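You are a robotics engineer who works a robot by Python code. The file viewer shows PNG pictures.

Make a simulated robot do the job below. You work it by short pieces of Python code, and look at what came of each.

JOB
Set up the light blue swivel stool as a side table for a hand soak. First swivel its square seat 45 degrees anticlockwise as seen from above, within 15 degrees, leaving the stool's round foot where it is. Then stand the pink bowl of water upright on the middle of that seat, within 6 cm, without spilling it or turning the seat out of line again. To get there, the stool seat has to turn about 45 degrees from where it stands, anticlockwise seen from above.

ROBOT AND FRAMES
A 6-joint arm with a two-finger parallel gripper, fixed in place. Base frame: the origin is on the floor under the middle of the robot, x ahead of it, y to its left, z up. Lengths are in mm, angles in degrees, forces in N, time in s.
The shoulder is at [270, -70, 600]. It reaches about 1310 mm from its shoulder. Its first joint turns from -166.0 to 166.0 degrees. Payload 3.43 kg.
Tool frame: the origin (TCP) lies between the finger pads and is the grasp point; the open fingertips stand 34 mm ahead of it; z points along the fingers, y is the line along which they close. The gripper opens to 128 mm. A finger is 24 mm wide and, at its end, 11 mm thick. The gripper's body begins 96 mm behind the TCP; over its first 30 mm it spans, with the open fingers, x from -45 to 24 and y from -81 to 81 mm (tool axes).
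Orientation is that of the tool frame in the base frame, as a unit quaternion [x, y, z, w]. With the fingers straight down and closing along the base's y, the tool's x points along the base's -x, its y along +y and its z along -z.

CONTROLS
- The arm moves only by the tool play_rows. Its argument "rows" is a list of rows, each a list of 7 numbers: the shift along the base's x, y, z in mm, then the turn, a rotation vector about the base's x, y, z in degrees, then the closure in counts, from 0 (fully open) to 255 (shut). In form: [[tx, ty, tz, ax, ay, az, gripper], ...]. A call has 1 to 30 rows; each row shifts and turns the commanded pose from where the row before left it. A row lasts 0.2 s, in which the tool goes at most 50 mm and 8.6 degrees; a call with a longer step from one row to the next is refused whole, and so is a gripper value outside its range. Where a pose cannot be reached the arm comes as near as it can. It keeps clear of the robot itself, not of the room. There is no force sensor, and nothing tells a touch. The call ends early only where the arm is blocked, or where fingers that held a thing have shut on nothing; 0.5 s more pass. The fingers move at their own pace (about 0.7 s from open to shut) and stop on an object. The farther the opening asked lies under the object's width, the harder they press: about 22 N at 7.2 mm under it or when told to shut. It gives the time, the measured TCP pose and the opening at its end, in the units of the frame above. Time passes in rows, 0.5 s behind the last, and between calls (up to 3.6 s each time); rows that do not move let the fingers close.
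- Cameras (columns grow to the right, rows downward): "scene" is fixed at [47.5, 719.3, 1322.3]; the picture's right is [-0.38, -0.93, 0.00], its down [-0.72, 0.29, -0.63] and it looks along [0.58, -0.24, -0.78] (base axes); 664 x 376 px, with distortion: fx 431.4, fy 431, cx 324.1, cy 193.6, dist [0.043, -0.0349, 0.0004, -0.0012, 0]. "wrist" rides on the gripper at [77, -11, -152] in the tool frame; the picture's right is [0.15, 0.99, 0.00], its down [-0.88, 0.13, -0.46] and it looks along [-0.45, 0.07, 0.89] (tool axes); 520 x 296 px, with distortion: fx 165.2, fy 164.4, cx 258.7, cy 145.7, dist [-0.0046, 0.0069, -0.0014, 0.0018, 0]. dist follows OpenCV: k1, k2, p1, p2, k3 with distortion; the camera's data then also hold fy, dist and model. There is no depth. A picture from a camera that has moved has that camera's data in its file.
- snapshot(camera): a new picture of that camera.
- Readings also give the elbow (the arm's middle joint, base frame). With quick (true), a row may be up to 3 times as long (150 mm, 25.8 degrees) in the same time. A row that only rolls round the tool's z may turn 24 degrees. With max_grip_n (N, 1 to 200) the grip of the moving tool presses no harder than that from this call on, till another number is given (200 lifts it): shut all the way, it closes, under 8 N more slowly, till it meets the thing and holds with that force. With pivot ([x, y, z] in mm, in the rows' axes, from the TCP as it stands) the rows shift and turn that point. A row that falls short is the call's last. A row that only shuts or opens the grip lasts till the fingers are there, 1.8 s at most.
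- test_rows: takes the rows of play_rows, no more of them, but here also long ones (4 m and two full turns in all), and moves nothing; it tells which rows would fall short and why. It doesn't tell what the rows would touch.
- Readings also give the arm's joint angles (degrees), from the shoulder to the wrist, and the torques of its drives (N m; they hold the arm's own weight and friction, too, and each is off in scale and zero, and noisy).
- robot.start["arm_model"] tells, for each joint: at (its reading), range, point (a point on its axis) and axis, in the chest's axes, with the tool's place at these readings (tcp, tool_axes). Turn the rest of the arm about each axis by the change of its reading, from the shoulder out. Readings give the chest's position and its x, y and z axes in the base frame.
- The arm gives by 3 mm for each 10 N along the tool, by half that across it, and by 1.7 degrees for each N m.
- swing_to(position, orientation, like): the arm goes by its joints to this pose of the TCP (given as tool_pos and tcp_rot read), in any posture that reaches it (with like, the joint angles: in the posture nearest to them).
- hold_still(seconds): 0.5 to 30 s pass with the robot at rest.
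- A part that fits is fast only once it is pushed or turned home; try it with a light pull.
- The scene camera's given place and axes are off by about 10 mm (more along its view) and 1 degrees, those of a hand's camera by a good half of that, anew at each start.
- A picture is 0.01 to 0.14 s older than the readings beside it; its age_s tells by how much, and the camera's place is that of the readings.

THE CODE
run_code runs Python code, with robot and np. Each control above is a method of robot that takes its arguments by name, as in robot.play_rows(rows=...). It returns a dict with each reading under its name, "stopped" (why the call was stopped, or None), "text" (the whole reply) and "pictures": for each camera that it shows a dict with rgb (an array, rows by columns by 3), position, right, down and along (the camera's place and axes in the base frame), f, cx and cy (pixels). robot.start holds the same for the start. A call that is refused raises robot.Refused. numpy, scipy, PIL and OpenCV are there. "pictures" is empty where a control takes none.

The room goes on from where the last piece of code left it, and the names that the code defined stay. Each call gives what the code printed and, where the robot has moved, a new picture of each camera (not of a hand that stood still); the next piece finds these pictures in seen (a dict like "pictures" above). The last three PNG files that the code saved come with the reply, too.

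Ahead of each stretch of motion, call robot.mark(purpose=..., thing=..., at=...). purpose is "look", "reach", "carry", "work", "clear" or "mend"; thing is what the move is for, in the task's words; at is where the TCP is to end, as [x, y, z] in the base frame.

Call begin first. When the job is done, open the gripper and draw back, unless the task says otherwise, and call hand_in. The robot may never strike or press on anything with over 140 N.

Request:
begin()

```text
The code runs in /workdir/runs/start0.
time_s: 0.0
tool_pos: [718.2, 303.9, 769.2]
tcp_rot: [0.0, 1.0, 0.0, 0.0]
opening: 127.8
joint angles: [-39.9, 6.9, 0.0, 105.0, 0.0, 68.1, 39.9]
joint torques: [-0.21, -24.95, 0.42, -14.53, 0.05, 0.01, -0.08]
elbow: [354.9, 3.3, 1161.7]
chest position: [269.4, -0.1, 598.4]
chest axes: [[1.0, 0.0, -0.0015], [0.0, 1.0, -0.0003], [0.0015, 0.0003, 1.0]]
at 0 s; pictures: scene, wrist
```

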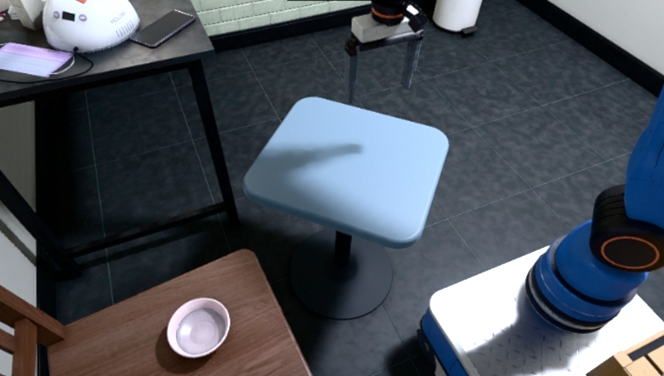

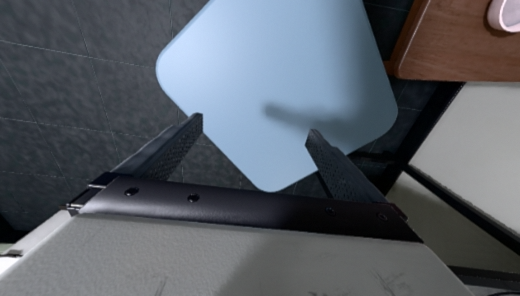

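```python
import cv2, json
from PIL import Image
s=robot.start
for k,v in s.items():
    if k!='pictures': print(k, v)
for c,p in s['pictures'].items():
    print(c,{k:v for k,v in p.items() if k!='rgb'})
    Image.fromarray(p['rgb']).resize((p['rgb'].shape[1]*3,p['rgb'].shape[0]*3),Image.BICUBIC).save(c+'0.png')
```

```text
stopped None
text time_s: 0.0
tool_pos: [718.2, 303.9, 769.2]
tcp_rot: [0.0, 1.0, 0.0, 0.0]
opening: 127.8
joint angles: [-39.9, 6.9, 0.0, 105.0, 0.0, 68.1, 39.9]
joint torques: [-0.21, -24.95, 0.42, -14.53, 0.05, 0.01, -0.08]
elbow: [354.9, 3.3, 1161.7]
chest position: [269.4, -0.1, 598.4]
chest axes: [[1.0, 0.0, -0.0015], [0.0, 1.0, -0.0003], [0.0015, 0.0003, 1.0]]
time_s 0.0
tool_pos [718.2, 303.9, 769.2]
tcp_rot [0.0, 1.0, 0.0, 0.0]
opening 127.8
joint angles [-39.9, 6.9, 0.0, 105.0, 0.0, 68.1, 39.9]
joint torques [-0.21, -24.95, 0.42, -14.53, 0.05, 0.01, -0.08]
elbow [354.9, 3.3, 1161.7]
chest position [269.4, -0.1, 598.4]
chest axes [[1.0, 0.0, -0.0015], [0.0, 1.0, -0.0003], [0.0015, 0.0003, 1.0]]
arm_model {'at': [-39.93, 6.92, 0.0, 104.98, -0.03, 68.07, 39.95], 'range': [[-164.0, 164.0], [-84.0, 118.0], [0.0, 0.0], [2.0, 147.0], [-164.0, 164.0], [-115.0, 115.0], [-172.0, 172.0]], 'point': [[-0.7, -70.1, -163.4], [-0.9, -70.2, 1.6], [14.7, -56.9, 172.1], [85.3, 2.6, 564.6], [209.2, 106.3, 548.2], [445.3, 303.7, 425.0], [445.4, 303.8, 355.0]], 'axis': [[0.0015, 0.0003, -1.0], [-0.6418, 0.7668, -0.0008], [0.0, 0.0, 0.0], [-0.6418, 0.7668, -0.0008], [0.7121, 0.5956, -0.3717], [-0.642, 0.7667, -0.0014], [0.0023, 0.0002, -1.0]], 'slides': [False, False, False, False, False, False, False], 'tcp': [445.8, 303.8, 174.0], 'tool_axes': [[-1.0, 0.0001, -0.0023], [0.0001, 1.0, 0.0002], [0.0023, 0.0002, -1.0]]}
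scene {'position': array([  47.5,  719.3, 1322.3]), 'right': array([-0.3751, -0.927 ,  0.    ]), 'down': array([-0.7196,  0.2911, -0.6304]), 'along': array([ 0.5844, -0.2364, -0.7763]), 'f': 431.4, 'cx': 324.1, 'cy': 193.6, 'fy': 431.0, 'dist': array([ 0.043 , -0.0349,  0.0004, -0.0012,  0.    ]), 'model': 'radial', 'age_s': 0.072}
wrist {'position': array([641.7, 292. , 921.2]), 'right': array([-1.458e-01,  9.893e-01,  2.000e-04]), 'down': array([0.8816, 0.1298, 0.4538]), 'along': array([ 0.449 ,  0.0663, -0.8911]), 'f': 165.2, 'cx': 258.7, 'cy': 145.7, 'fy': 164.4, 'dist': array([-0.0046,  0.0069, -0.0014,  0.0018,  0.    ]), 'model': 'radial', 'age_s': 0.049}
at 0 s; pictures: scene0.png, wrist0.png
```

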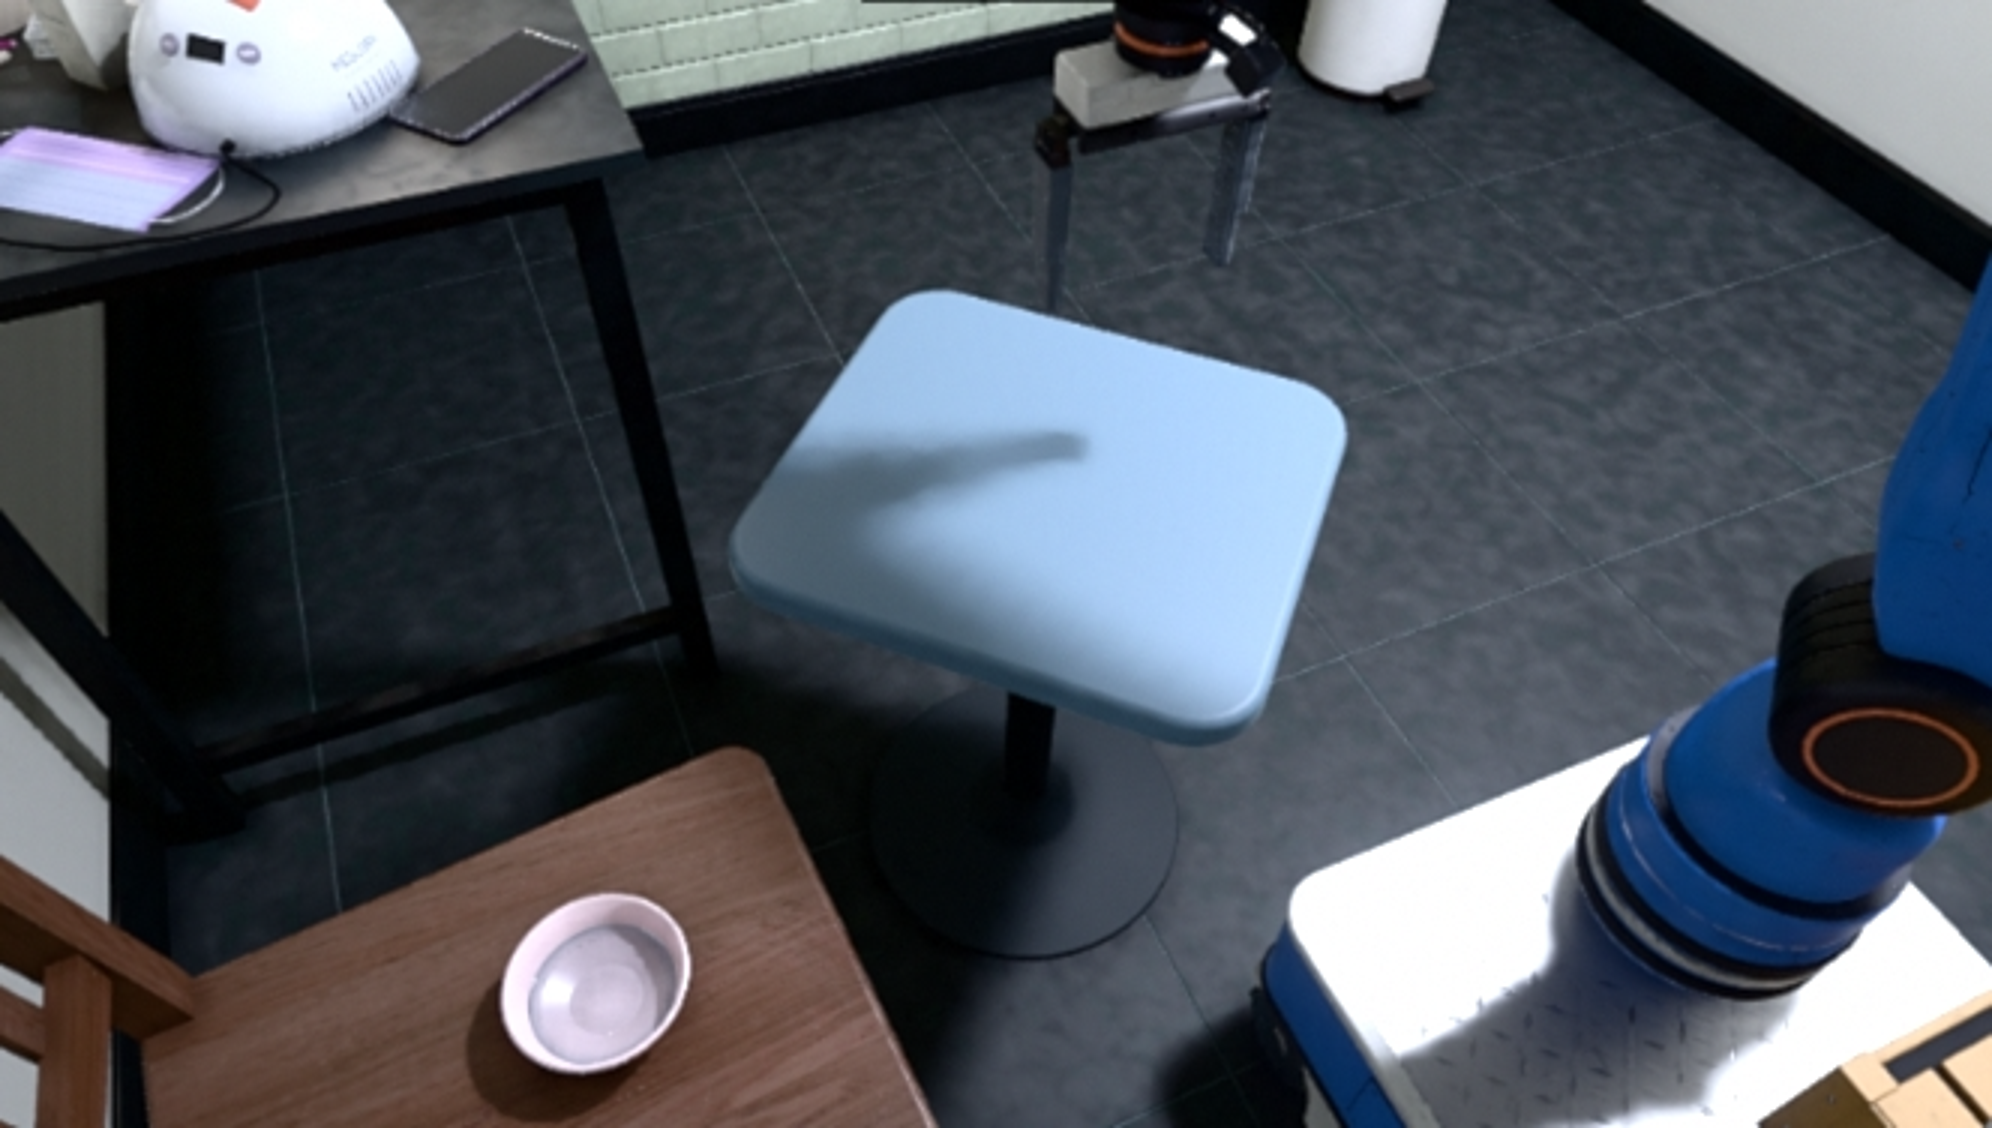

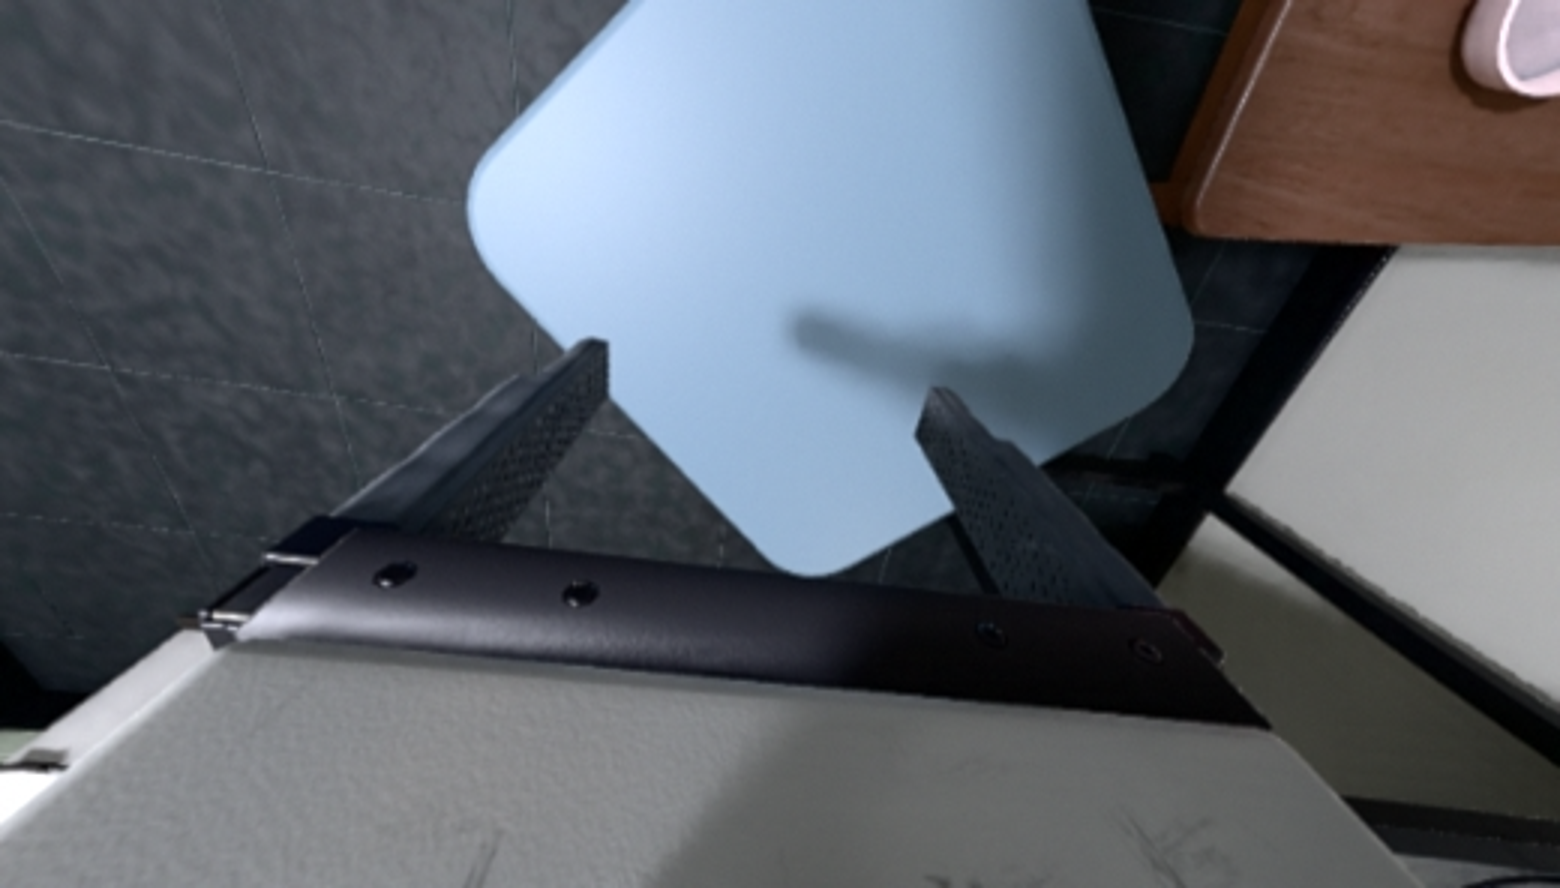

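```python
from scipy.optimize import least_squares
from scipy.spatial.transform import Rotation as Rot
def K(p): return np.array([[p['f'],0,p['cx']],[0,p['fy'],p['cy']],[0,0,1.]])
def Rm(p): return np.array([p['right'],p['down'],p['along']])
def ray(p,uv):
    uv=np.array(uv,float).reshape(-1,1,2)
    n=cv2.undistortPoints(uv,K(p),np.array(p['dist'])).reshape(-1,2)
    d=np.c_[n,np.ones(len(n))]@Rm(p)
    return d/np.linalg.norm(d,axis=1)[:,None]
def onz(p,uv,z):
    d=ray(p,uv); t=(z-p['position'][2])/d[:,2]
    return p['position']+d*t[:,None]
def proj(p,X):
    X=np.array(X,float).reshape(-1,3)
    c=(X-p['position'])@Rm(p).T
    return cv2.projectPoints(c,np.zeros(3),np.zeros(3),K(p),np.array(p['dist']))[0].reshape(-1,2)
def tri(obs):
    A=np.zeros((3,3));b=np.zeros(3)
    for p,uv in obs:
        d=ray(p,uv)[0];M=np.eye(3)-np.outer(d,d);A+=M;b+=M@p['position']
    X=np.linalg.solve(A,b)
    return X,[np.linalg.norm(np.cross(X-p['position'],ray(p,uv)[0])) for p,uv in obs]
S0=s['pictures']['scene'];W0=s['pictures']['wrist']
def u3(x,y): return [(x+.5)/3-.5,(y+.5)/3-.5]
print(tri([(S0,u3(925,292)),(W0,u3(810,577))]))
print(tri([(S0,u3(1335,405)),(W0,u3(470,205))]))
print(tri([(S0,u3(738,558)),(W0,u3(1190,360))]))
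print('fingertips',proj(S0,[[718.2,303.9+64+5,769.2-34],[718.2,303.9-64-5,769.2-34]])*3+1)
print('fingertips w',proj(W0,[[718.2-12,303.9+64,769.2-34],[718.2+12,303.9+64,769.2-34],[718.2-12,303.9-64,769.2-34],[718.2+12,303.9-64,769.2-34]])*3+1)
print('foot',onz(S0,[u3(870,820),u3(1178,820),u3(1025,955),u3(1025,810)],10))
def crop(p,x0,y0,x1,y1,k,name,pts=None,gamma=1):
    im=p['rgb'][y0:y1,x0:x1]
    im=(255*(im/255.)**gamma).astype(np.uint8)
    im=cv2.resize(im,None,fx=k,fy=k,interpolation=cv2.INTER_CUBIC)
    if pts is not None:
        for q in pts:
            cv2.circle(im,(int(round((q[0]-x0+.5)*k-.5)),int(round((q[1]-y0+.5)*k-.5))),1,(255,0,0),-1)
    Image.fromarray(im).save(name)
crop(S0,230,80,470,330,6,'a.png',gamma=.7)
crop(S0,140,280,250,376,12,'b.png')
crop(W0,440,0,520,60,14,'c.png')
```

```text
(array([1006.19256286,  381.44870427,  518.66147707]), [np.float64(1.255988397312231), np.float64(1.2559883973118735)])
(array([685.06486653, 112.02717559, 562.85463219]), [np.float64(16.059640700152727), np.float64(16.059640700152535)])
(array([721.92021576, 641.49421944, 539.3940371 ]), [np.float64(6.064797414671575), np.float64(6.064797414671778)])
fingertips [[1070.20919382  284.45947924]
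 [1239.67986213  239.9221275 ]]
fingertips w [[940.25093367 394.29139448]
 [923.58580717 446.16680805]
 [619.36810652 349.63905255]
 [619.22668349 405.97379607]]
foot [[756.41968254 558.84728074  10.        ]
 [625.43795881 234.98133532  10.        ]
 [544.25007171 459.36241577  10.        ]
 [702.04185659 390.82965493  10.        ]]
at 0 s; pictures: a.png, b.png, c.png
```

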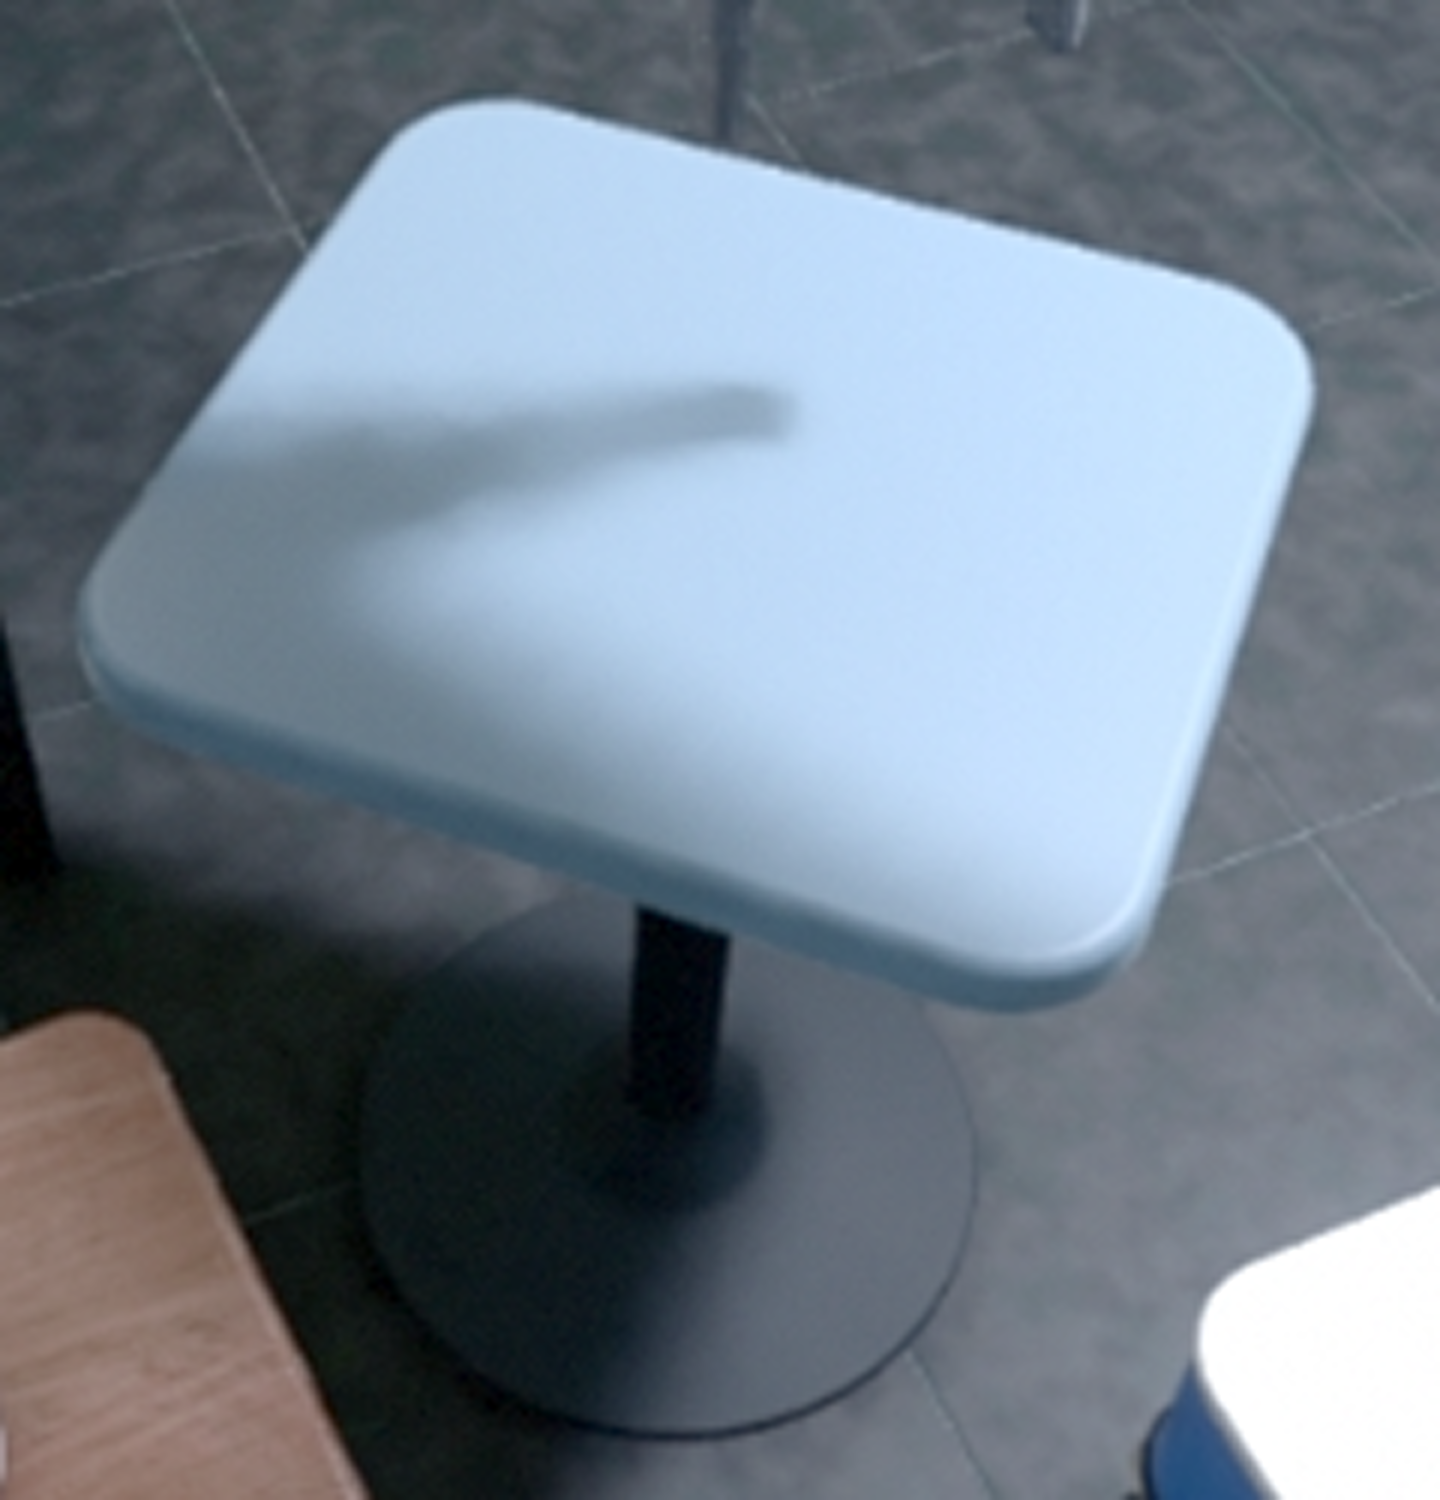

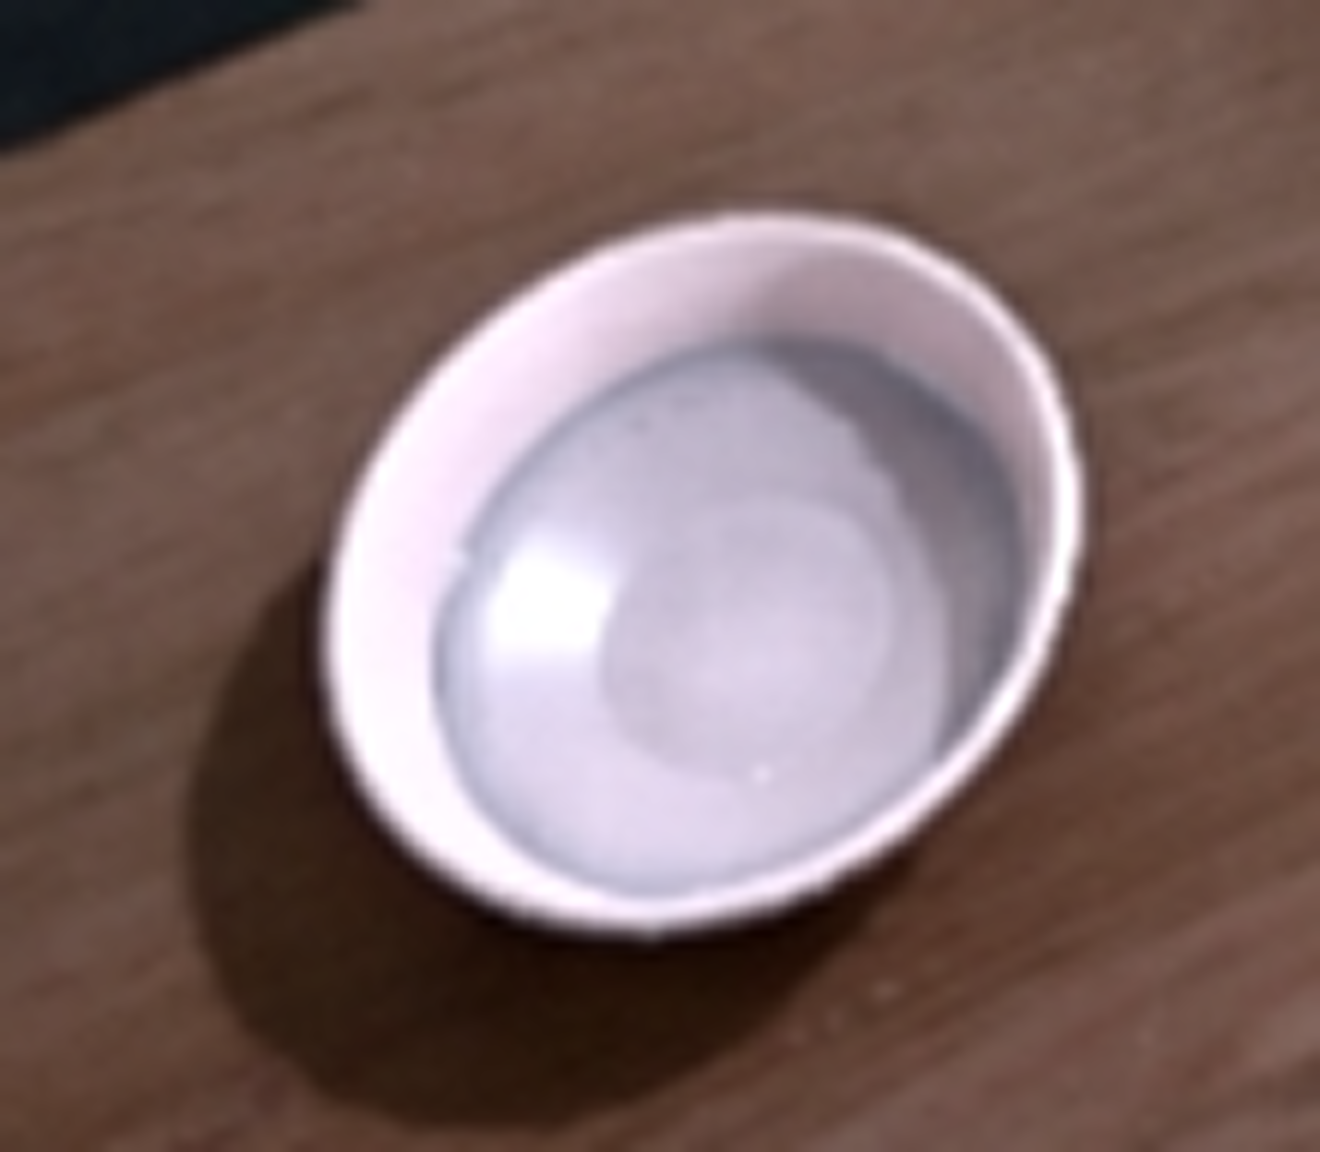

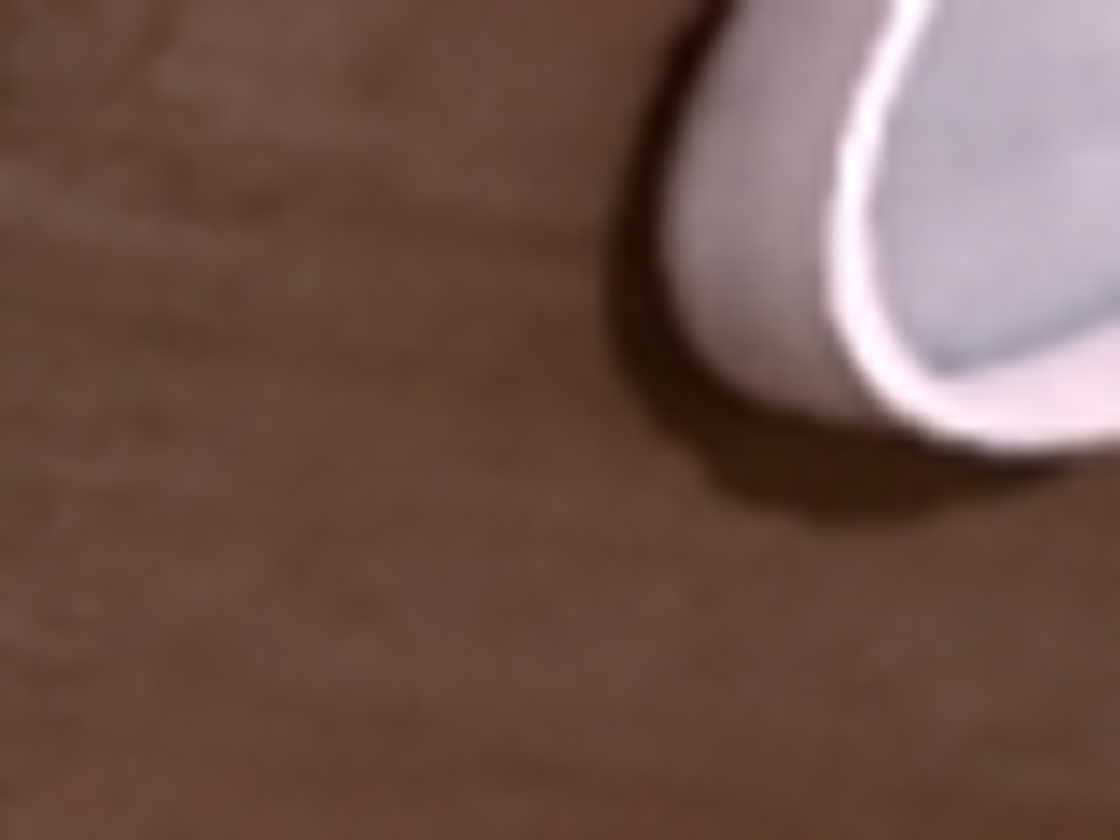

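```python
crop(S0,330,0,450,110,10,'a.png',gamma=.6)
crop(W0,170,95,350,185,8,'b.png',gamma=.6)
crop(W0,0,0,520,296,3,'c.png',gamma=.5)
```

```text
at 0 s; pictures: a.png, b.png, c.png
```

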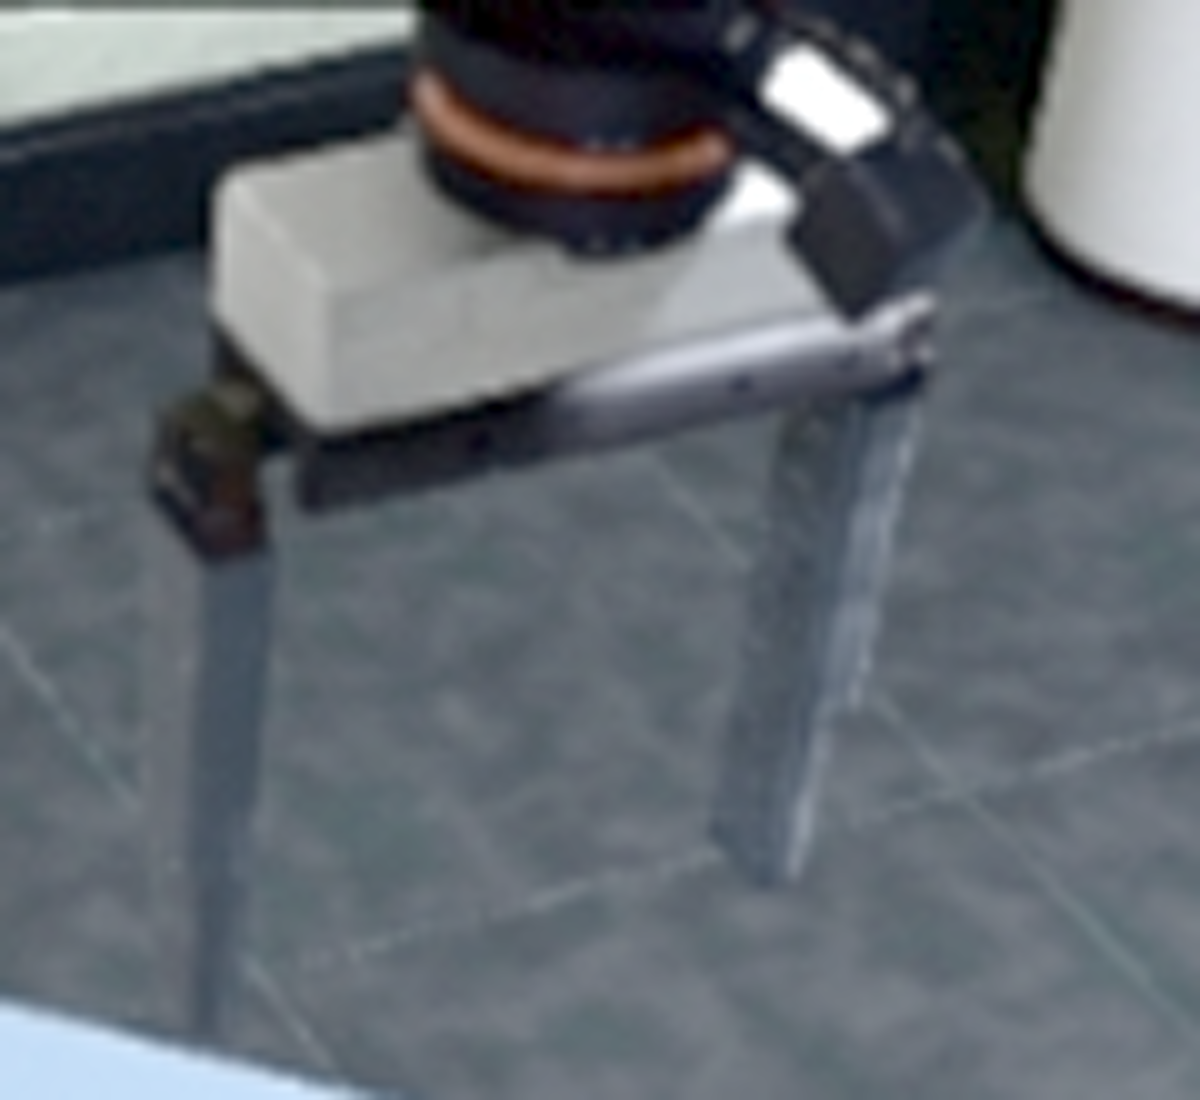

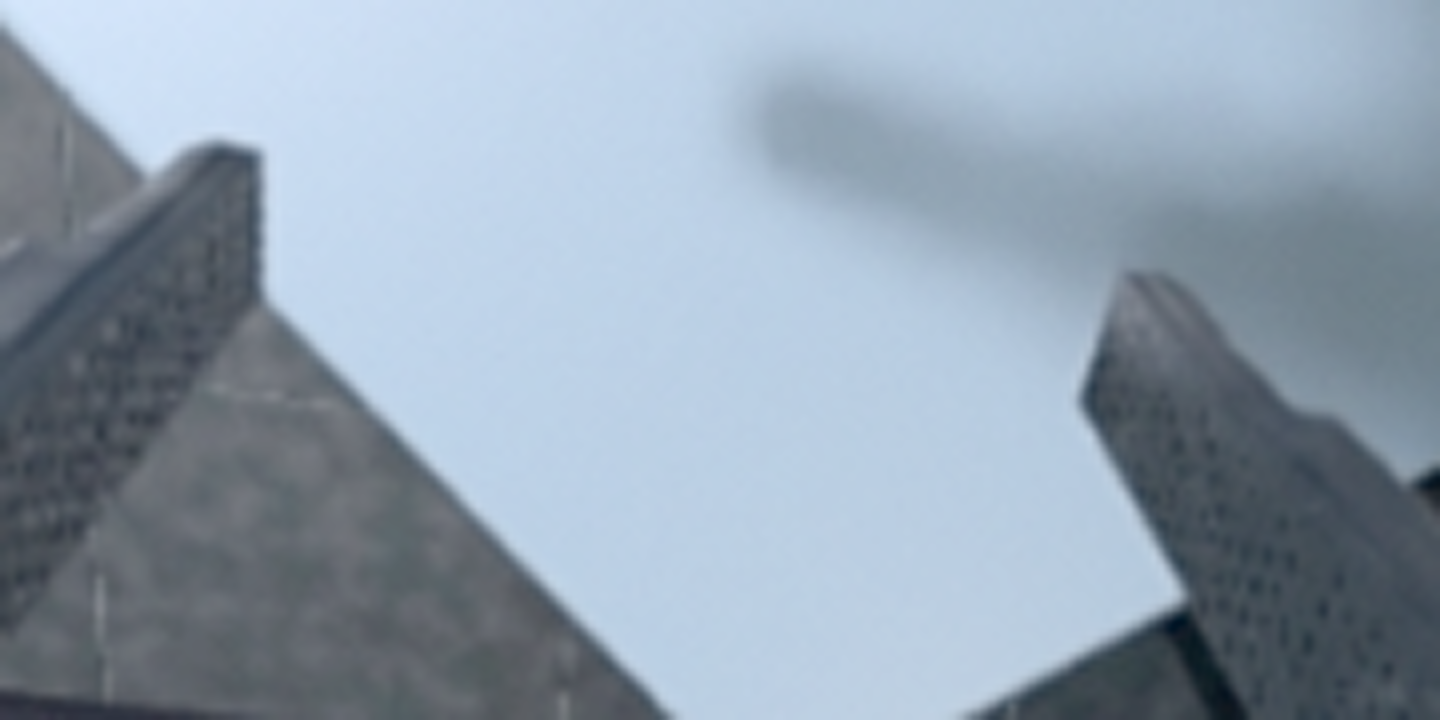

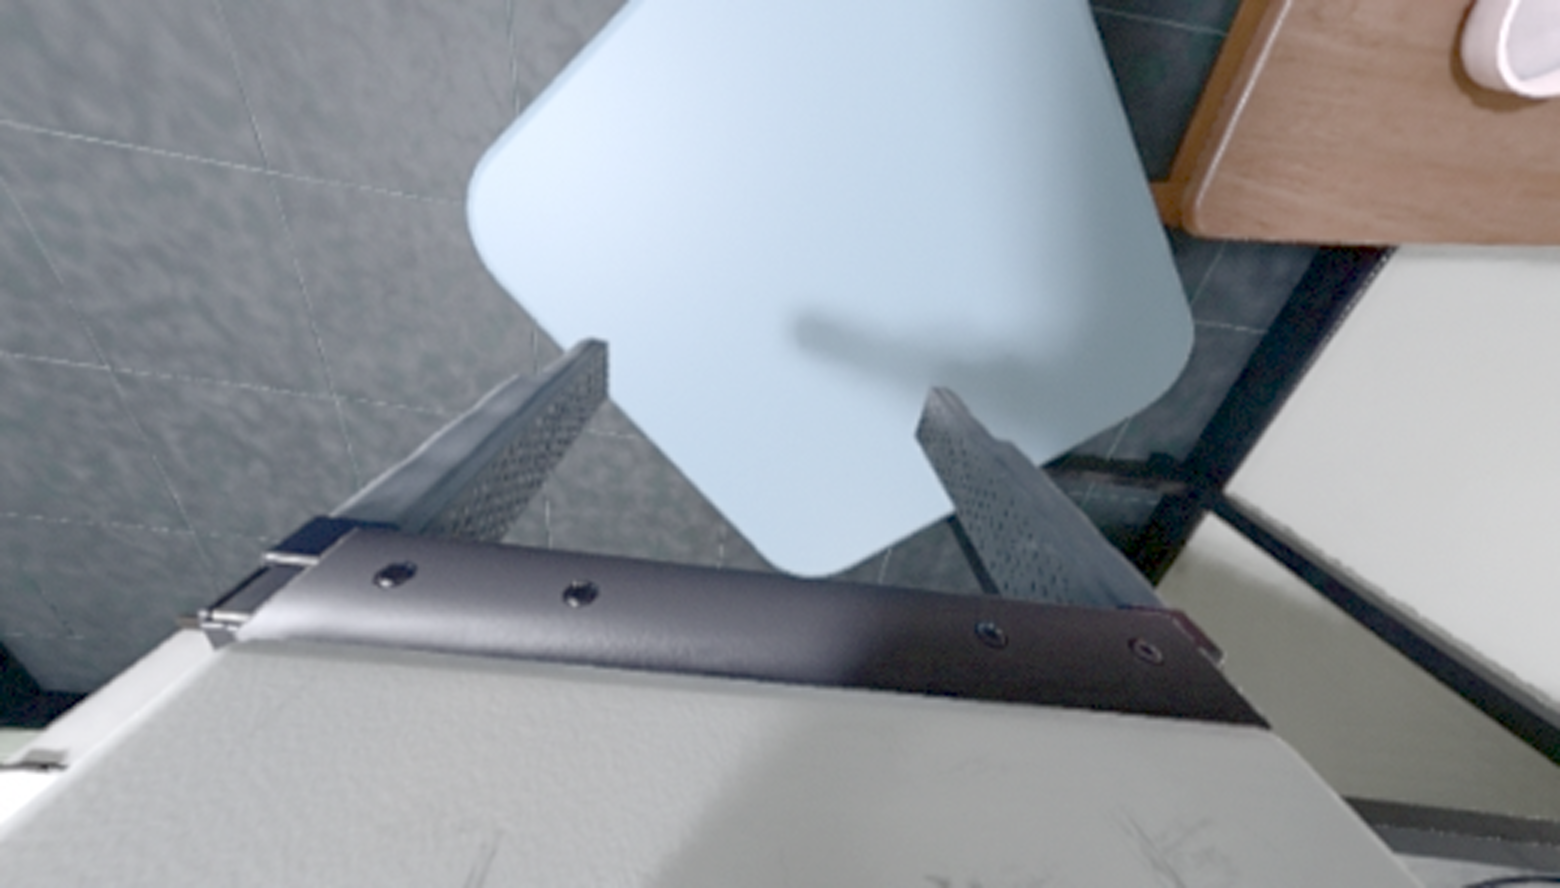

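```python
crop(S0,0,0,664,376,3,'a.png',gamma=.5)
```

```text
at 0 s; pictures: a.png
```

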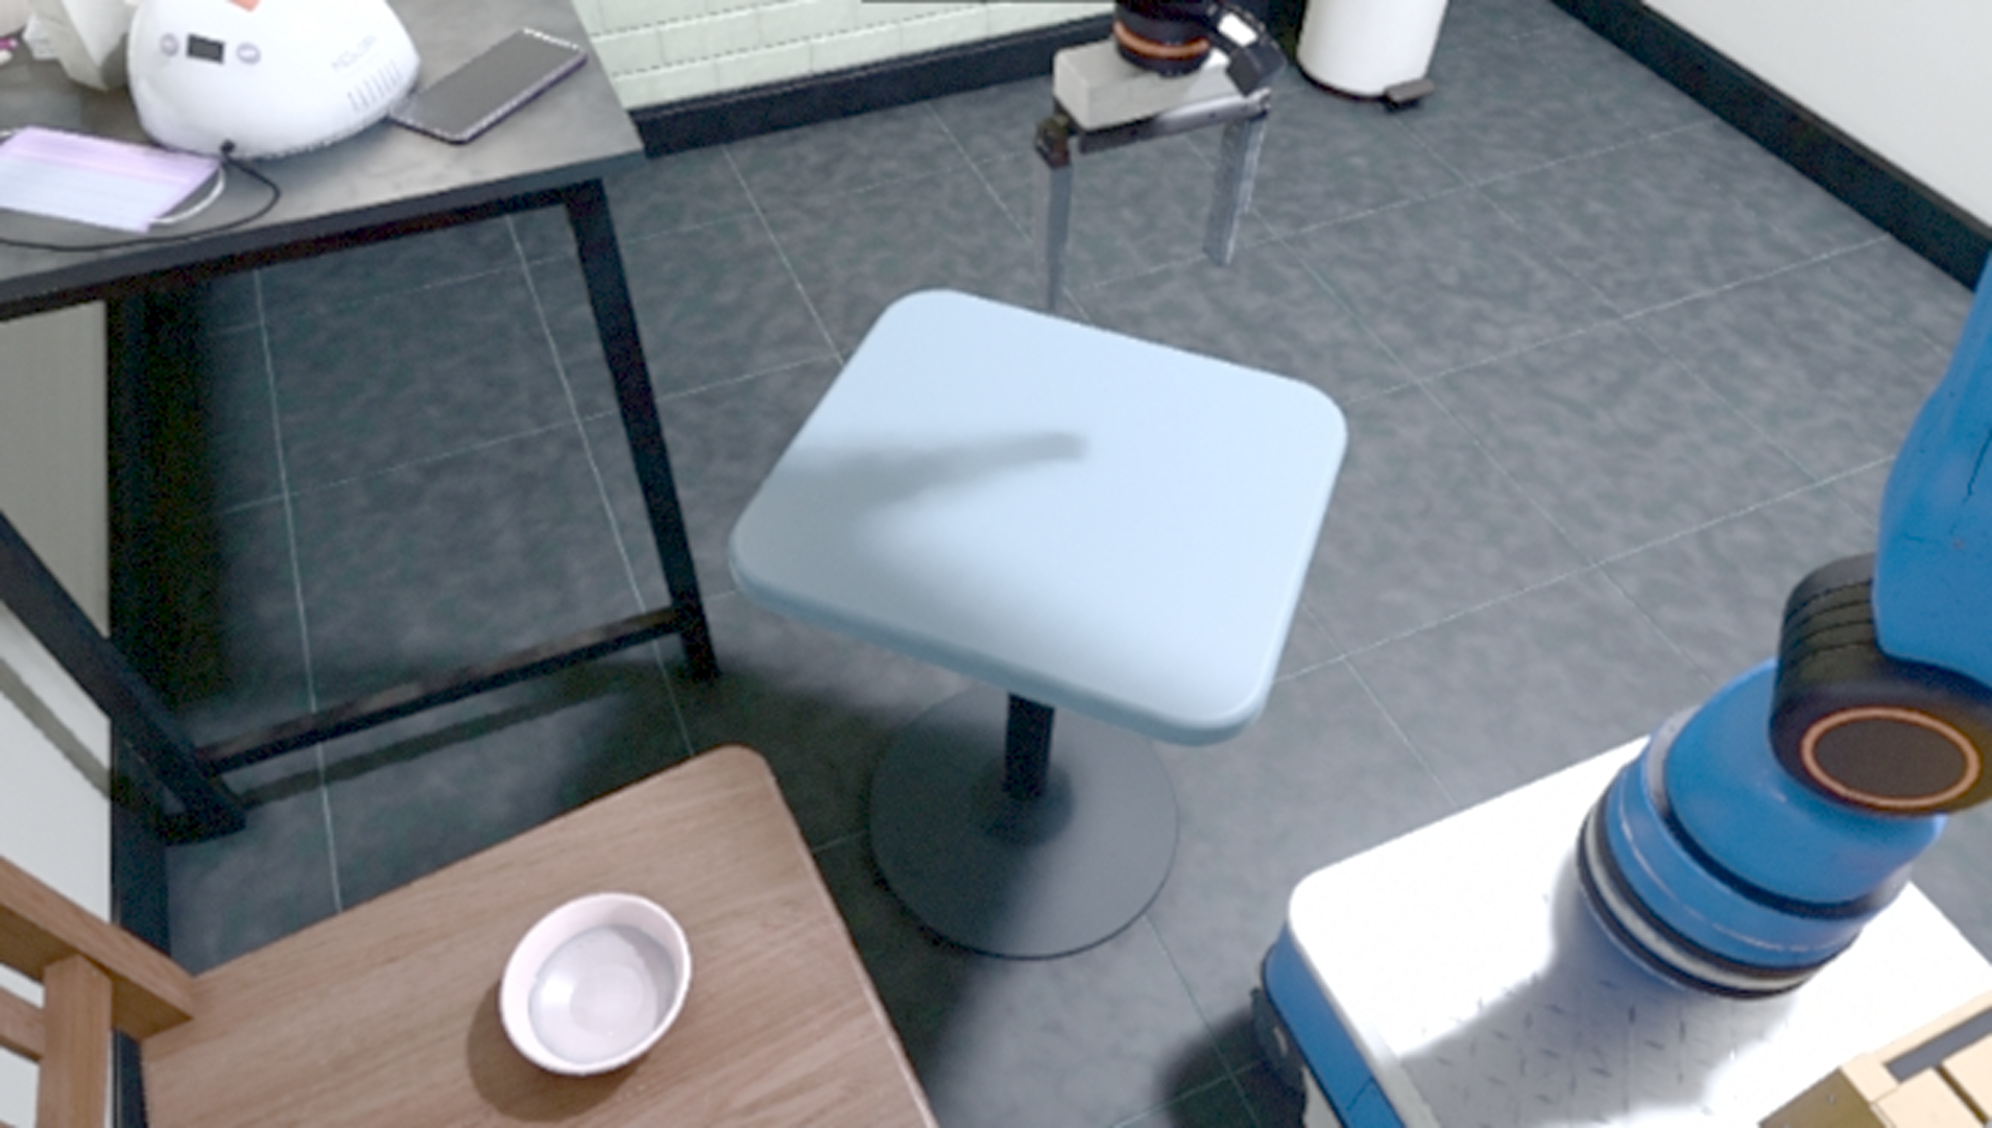

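```python
np.set_printoptions(precision=1,suppress=True,linewidth=160)
gS=[(287,494),(578,420),(840,354),(1066,292),(1279,237),(1473,184),(1420,381),(1628,319),(1595,565),(1820,484),(1345,655),(1229,1074),(528,264),(760,212),(977,165),(264,324)]
gW=[(265,171),(108,368),(333,398),(190,531)]
print(onz(S0,[u3(*q) for q in gS],0))
print(onz(W0,[u3(*q) for q in gW],0))
lW=[(2,122),(450,200),(215,5),(510,10),(517,100),(533,350),(549,530),(2,353),(440,411),(620,434),(10,514),(1100,11),(1222,32),(1200,322),(1265,331),(1222,250),(1115,448),(884,575),(722,555),(1100,497)]
print(onz(W0,[u3(*q) for q in lW],0))
```

```text
[[1542.2 1134.     0. ]
 [1540.8  736.3    0. ]
 [1536.9  337.1    0. ]
 [1543.2  -46.4    0. ]
 [1540.1 -436.     0. ]
 [1543.6 -823.5    0. ]
 [1151.5 -449.7    0. ]
 [1149.9 -829.9    0. ]
 [ 761.4 -456.     0. ]
 [ 764.6 -838.7    0. ]
 [ 758.2  -71.6    0. ]
 [ 358.4  317.3    0. ]
 [1934.3  738.5    0. ]
 [1932.8  348.6    0. ]
 [1924.1  -47.2    0. ]
 [1932.5 1141.3    0. ]]
[[ 743.6 -538.8    0. ]
 [1146.2 -941.3    0. ]
 [1147.4 -536.1    0. ]
 [1544.3 -943.9    0. ]]
[[  741.5  -899.9     0. ]
 [  741.5  -248.3     0. ]
 [  536.1  -536.2     0. ]
 [  473.7  -123.8     0. ]
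 [  582.3  -124.1     0. ]
 [  986.2  -130.2     0. ]
 [ 1420.3  -126.8     0. ]
 [ 1143.7 -1110.8     0. ]
 [ 1145.2  -328.     -0. ]
 [ 1144.2    35.7     0. ]
 [ 1545.9 -1297.6     0. ]
 [  353.5   718.2     0. ]
 [  352.9   903.1     0. ]
 [  752.3  1100.8     0. ]
 [  751.4  1228.3     0. ]
 [  629.6  1071.      0. ]
 [ 1026.4  1066.8     0. ]
 [ 1439.6   672.1     0. ]
 [ 1435.    276.5     0. ]
 [ 1148.2  1090.1     0. ]]
at 0 s; pictures: none, as the robot has not moved
```

```python
from scipy.ndimage import map_coordinates, gaussian_filter
def corr(p,d):
    q=dict(p); R=Rm(p)
    R2=Rot.from_rotvec(np.radians(d[3:6])).as_matrix()@R
    q['position']=np.array(p['position'])+np.array(d[:3])@R
    q['right'],q['down'],q['along']=R2
    return q
def uc(x,y,x0,y0,k): return [(x+.5)/k-.5+x0,(y+.5)/k-.5+y0]
def edge_refine(p,pts,closed=False,w=2.5,step=3):
    g=p['rgb'].astype(float)[:,:,2]
    pts=np.array(pts,float);out=[]
    for a,b in zip(pts[:-1],pts[1:]):
        L=np.linalg.norm(b-a);t=(b-a)/L;n=np.array([-t[1],t[0]])
        for f in np.arange(0,L,step):
            c=a+t*f;ss=np.arange(-w,w+.01,.1)
            P=c+ss[:,None]*n
            v=map_coordinates(g,[P[:,1],P[:,0]],order=3,mode='nearest')
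            dv=np.abs(np.gradient(v));i=dv.argmax()
            if 0<i<len(ss)-1: out.append(P[i])
    return np.array(out)
ca=lambda x,y:uc(x,y,230,80,6)
eS=edge_refine(S0,[ca(*q) for q in [(95,570),(230,362),(385,150),(420,118),(470,100),(530,100),(900,200),(1230,288),(1280,318),(1305,355)]])
eSb=edge_refine(S0,[ca(*q) for q in [(150,738),(400,826),(620,900)]]); eSb=np.r_[eSb,edge_refine(S0,[ca(*q) for q in [(740,938),(950,1003),(1010,1012),(1070,1002),(1120,970)]])]
eW=np.r_[edge_refine(W0,[u3(*q) for q in [(470,230),(490,272),(560,346)]]),
 edge_refine(W0,[u3(*q) for q in [(620,408),(765,556),(790,573),(820,575),(850,565),(945,517)]]),
 edge_refine(W0,[u3(*q) for q in [(1050,462),(1140,410),(1180,375),(1194,335),(1188,300),(1170,245)]]),
 edge_refine(W0,[u3(*q) for q in [(1146,172),(1090,8)]])]
eW2=edge_refine(W0,[u3(*q) for q in [(622,6),(490,150),(470,190)]])
def rsq(P,c,ang,h,r):
    a=np.radians(ang);R=np.array([[np.cos(a),np.sin(a)],[-np.sin(a),np.cos(a)]])
    q=np.abs((P[:,:2]-c)@R.T)-(h-r)
    return np.linalg.norm(np.maximum(q,0),axis=1)+np.minimum(q.max(1),0)-r
gSi=[(3,5),(3,4),(3,3),(3,2),(3,1),(3,0),(2,1),(2,0),(1,1),(1,0),(1,2),(0,3),(4,4),(4,3),(4,2),(4,5)]
gWi=[(1,1),(2,0),(2,1),(3,0)]
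lWi=[(0,1),(0,1),(1,1),(1,2),(1,2),(1,2),(1,2),(0,2),(0,2),(0,2),(0,3),(0,0),(0,0),(0,1),(0,1),(1,5),(1,5),(1,4),(1,3),(0,2)]
T0=np.array(s['tool_pos'])
fW=[uc(x,y,170,95,8) for x,y in [(262,152),(263,300),(1124,272),(1080,403)]]
fWX=T0+np.array([[-12,-64,-34],[12,-64,-34],[-12,64,-34],[12,64,-34]])
fS=[uc(x,y,330,0,10) for x,y in [(762,887),(710,832)]]
fSX=T0+np.array([[-12,-64,-34],[12,-64,-34]])
footS=[ca(*q) for q in [(362,1150),(378,1250),(450,1355),(560,1418),(680,1433),(800,1410),(900,1340),(965,1230),(975,1150),(955,1060),(400,1020),(480,940)]]
def res(x,det=False):
    S=corr(S0,x[:6]);W=corr(W0,x[6:12]);gx,gy,ga,gp=x[12:16];cx,cy,ang,h,r,z,th,fr=x[16:24]
    a=np.radians(ga);G=np.array([[np.cos(a),np.sin(a)],[-np.sin(a),np.cos(a)]])
    gpt=lambda I:np.c_[np.array([gx,gy])+gp*np.array(I)@G,np.zeros(len(I))]
    o={}
    o['pr']=np.r_[x[:3]/[8,8,14],x[3:6]/.8,x[6:9]/[4,4,7],x[9:12]/.5]
    o['gS']=(proj(S,gpt(gSi))-[u3(*q) for q in gS]).ravel()/.7
    o['gW']=(proj(W,gpt(gWi))-[u3(*q) for q in gW]).ravel()/.7
    P=(onz(W,[u3(*q) for q in lW],0)[:,:2]-[gx,gy])@G.T
    o['lW']=np.array([P[i,k]-gp*j for i,(k,j) in enumerate(lWi)])/5
    o['fW']=(proj(W,fWX)-fW).ravel()/.7
    o['fS']=(proj(S,fSX)-fS).ravel()/.8
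    o['eS']=rsq(onz(S,eS,z),[cx,cy],ang,h-2,r)/3
    o['eSb']=rsq(onz(S,eSb,z-th),[cx,cy],ang,h-2,r)/3
    o['eW']=rsq(onz(W,eW,z-1),[cx,cy],ang,h-1,r)/3
    o['eW2']=rsq(onz(W,eW2,z-4),[cx,cy],ang,h,r)/3
    o['foot']=(np.linalg.norm(onz(S,footS,12)[:,:2]-[cx,cy],axis=1)-fr)/8
    return o if det else np.concatenate(list(o.values()))
x0=np.r_[np.zeros(12),350,-930,0,400,710,370,45,200,50,540,30,175]
f=least_squares(res,x0,loss='soft_l1');X=f.x
sd=np.sqrt(np.diag(np.linalg.inv(f.jac.T@f.jac)))
np.set_printoptions(precision=2)
print(X);print(sd)
for k,v in res(X,True).items(): print(k,len(v),np.sqrt((v**2).mean()))
```

```text
[  -7.18    4.24    6.99   -0.61   -1.39   -0.49    0.41    3.05    1.07    0.13   -0.96    0.15  355.21 -900.15   -0.05  397.08  708.83  370.15   44.42
  215.81   54.6   539.09  -19.2   175.15]
[5.36 4.07 4.96 0.15 0.25 0.28 0.81 1.02 1.31 0.24 0.19 0.3  7.92 5.21 0.35 1.29 2.24 1.22 0.4  1.99 3.1  3.26 4.54 3.48]
pr 12 0.9017859158405318
gS 32 0.8761382684024988
gW 8 1.317684940015615
lW 20 1.196842657905009
fW 8 0.6270552225017978
fS 4 2.954369654113199
eS 87 0.4372598821177016
eSb 49 0.9705527863646635
eW 120 2.824073727580182
eW2 27 3.901012480960222
foot 12 0.7698266936047075
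at 0 s; pictures: none, as the robot has not moved
```

```python
def topview(p,z,x0,x1,y0,y1,k=1.):
    xs=np.arange(x1,x0,-1/k);ys=np.arange(y1,y0,-1/k)
    XX,YY=np.meshgrid(xs,ys,indexing='ij')
    uv=proj(p,np.c_[XX.ravel(),YY.ravel(),np.full(XX.size,z)]).astype(np.float32)
    return cv2.remap(p['rgb'],uv[:,0].reshape(XX.shape),uv[:,1].reshape(XX.shape),cv2.INTER_CUBIC)
S=corr(S0,X[:6]);W=corr(W0,X[6:12])
a=topview(S,539,350,1100,0,750);b=topview(W,539,350,1100,0,750)
Image.fromarray(np.hstack([a,b])).save('a.png')
crop(S0,230,80,470,330,4,'b.png',np.r_[eS,eSb])
crop(W0,130,0,420,220,4,'c.png',np.r_[eW,eW2])
```

```text
at 0 s; pictures: a.png, b.png, c.png
```

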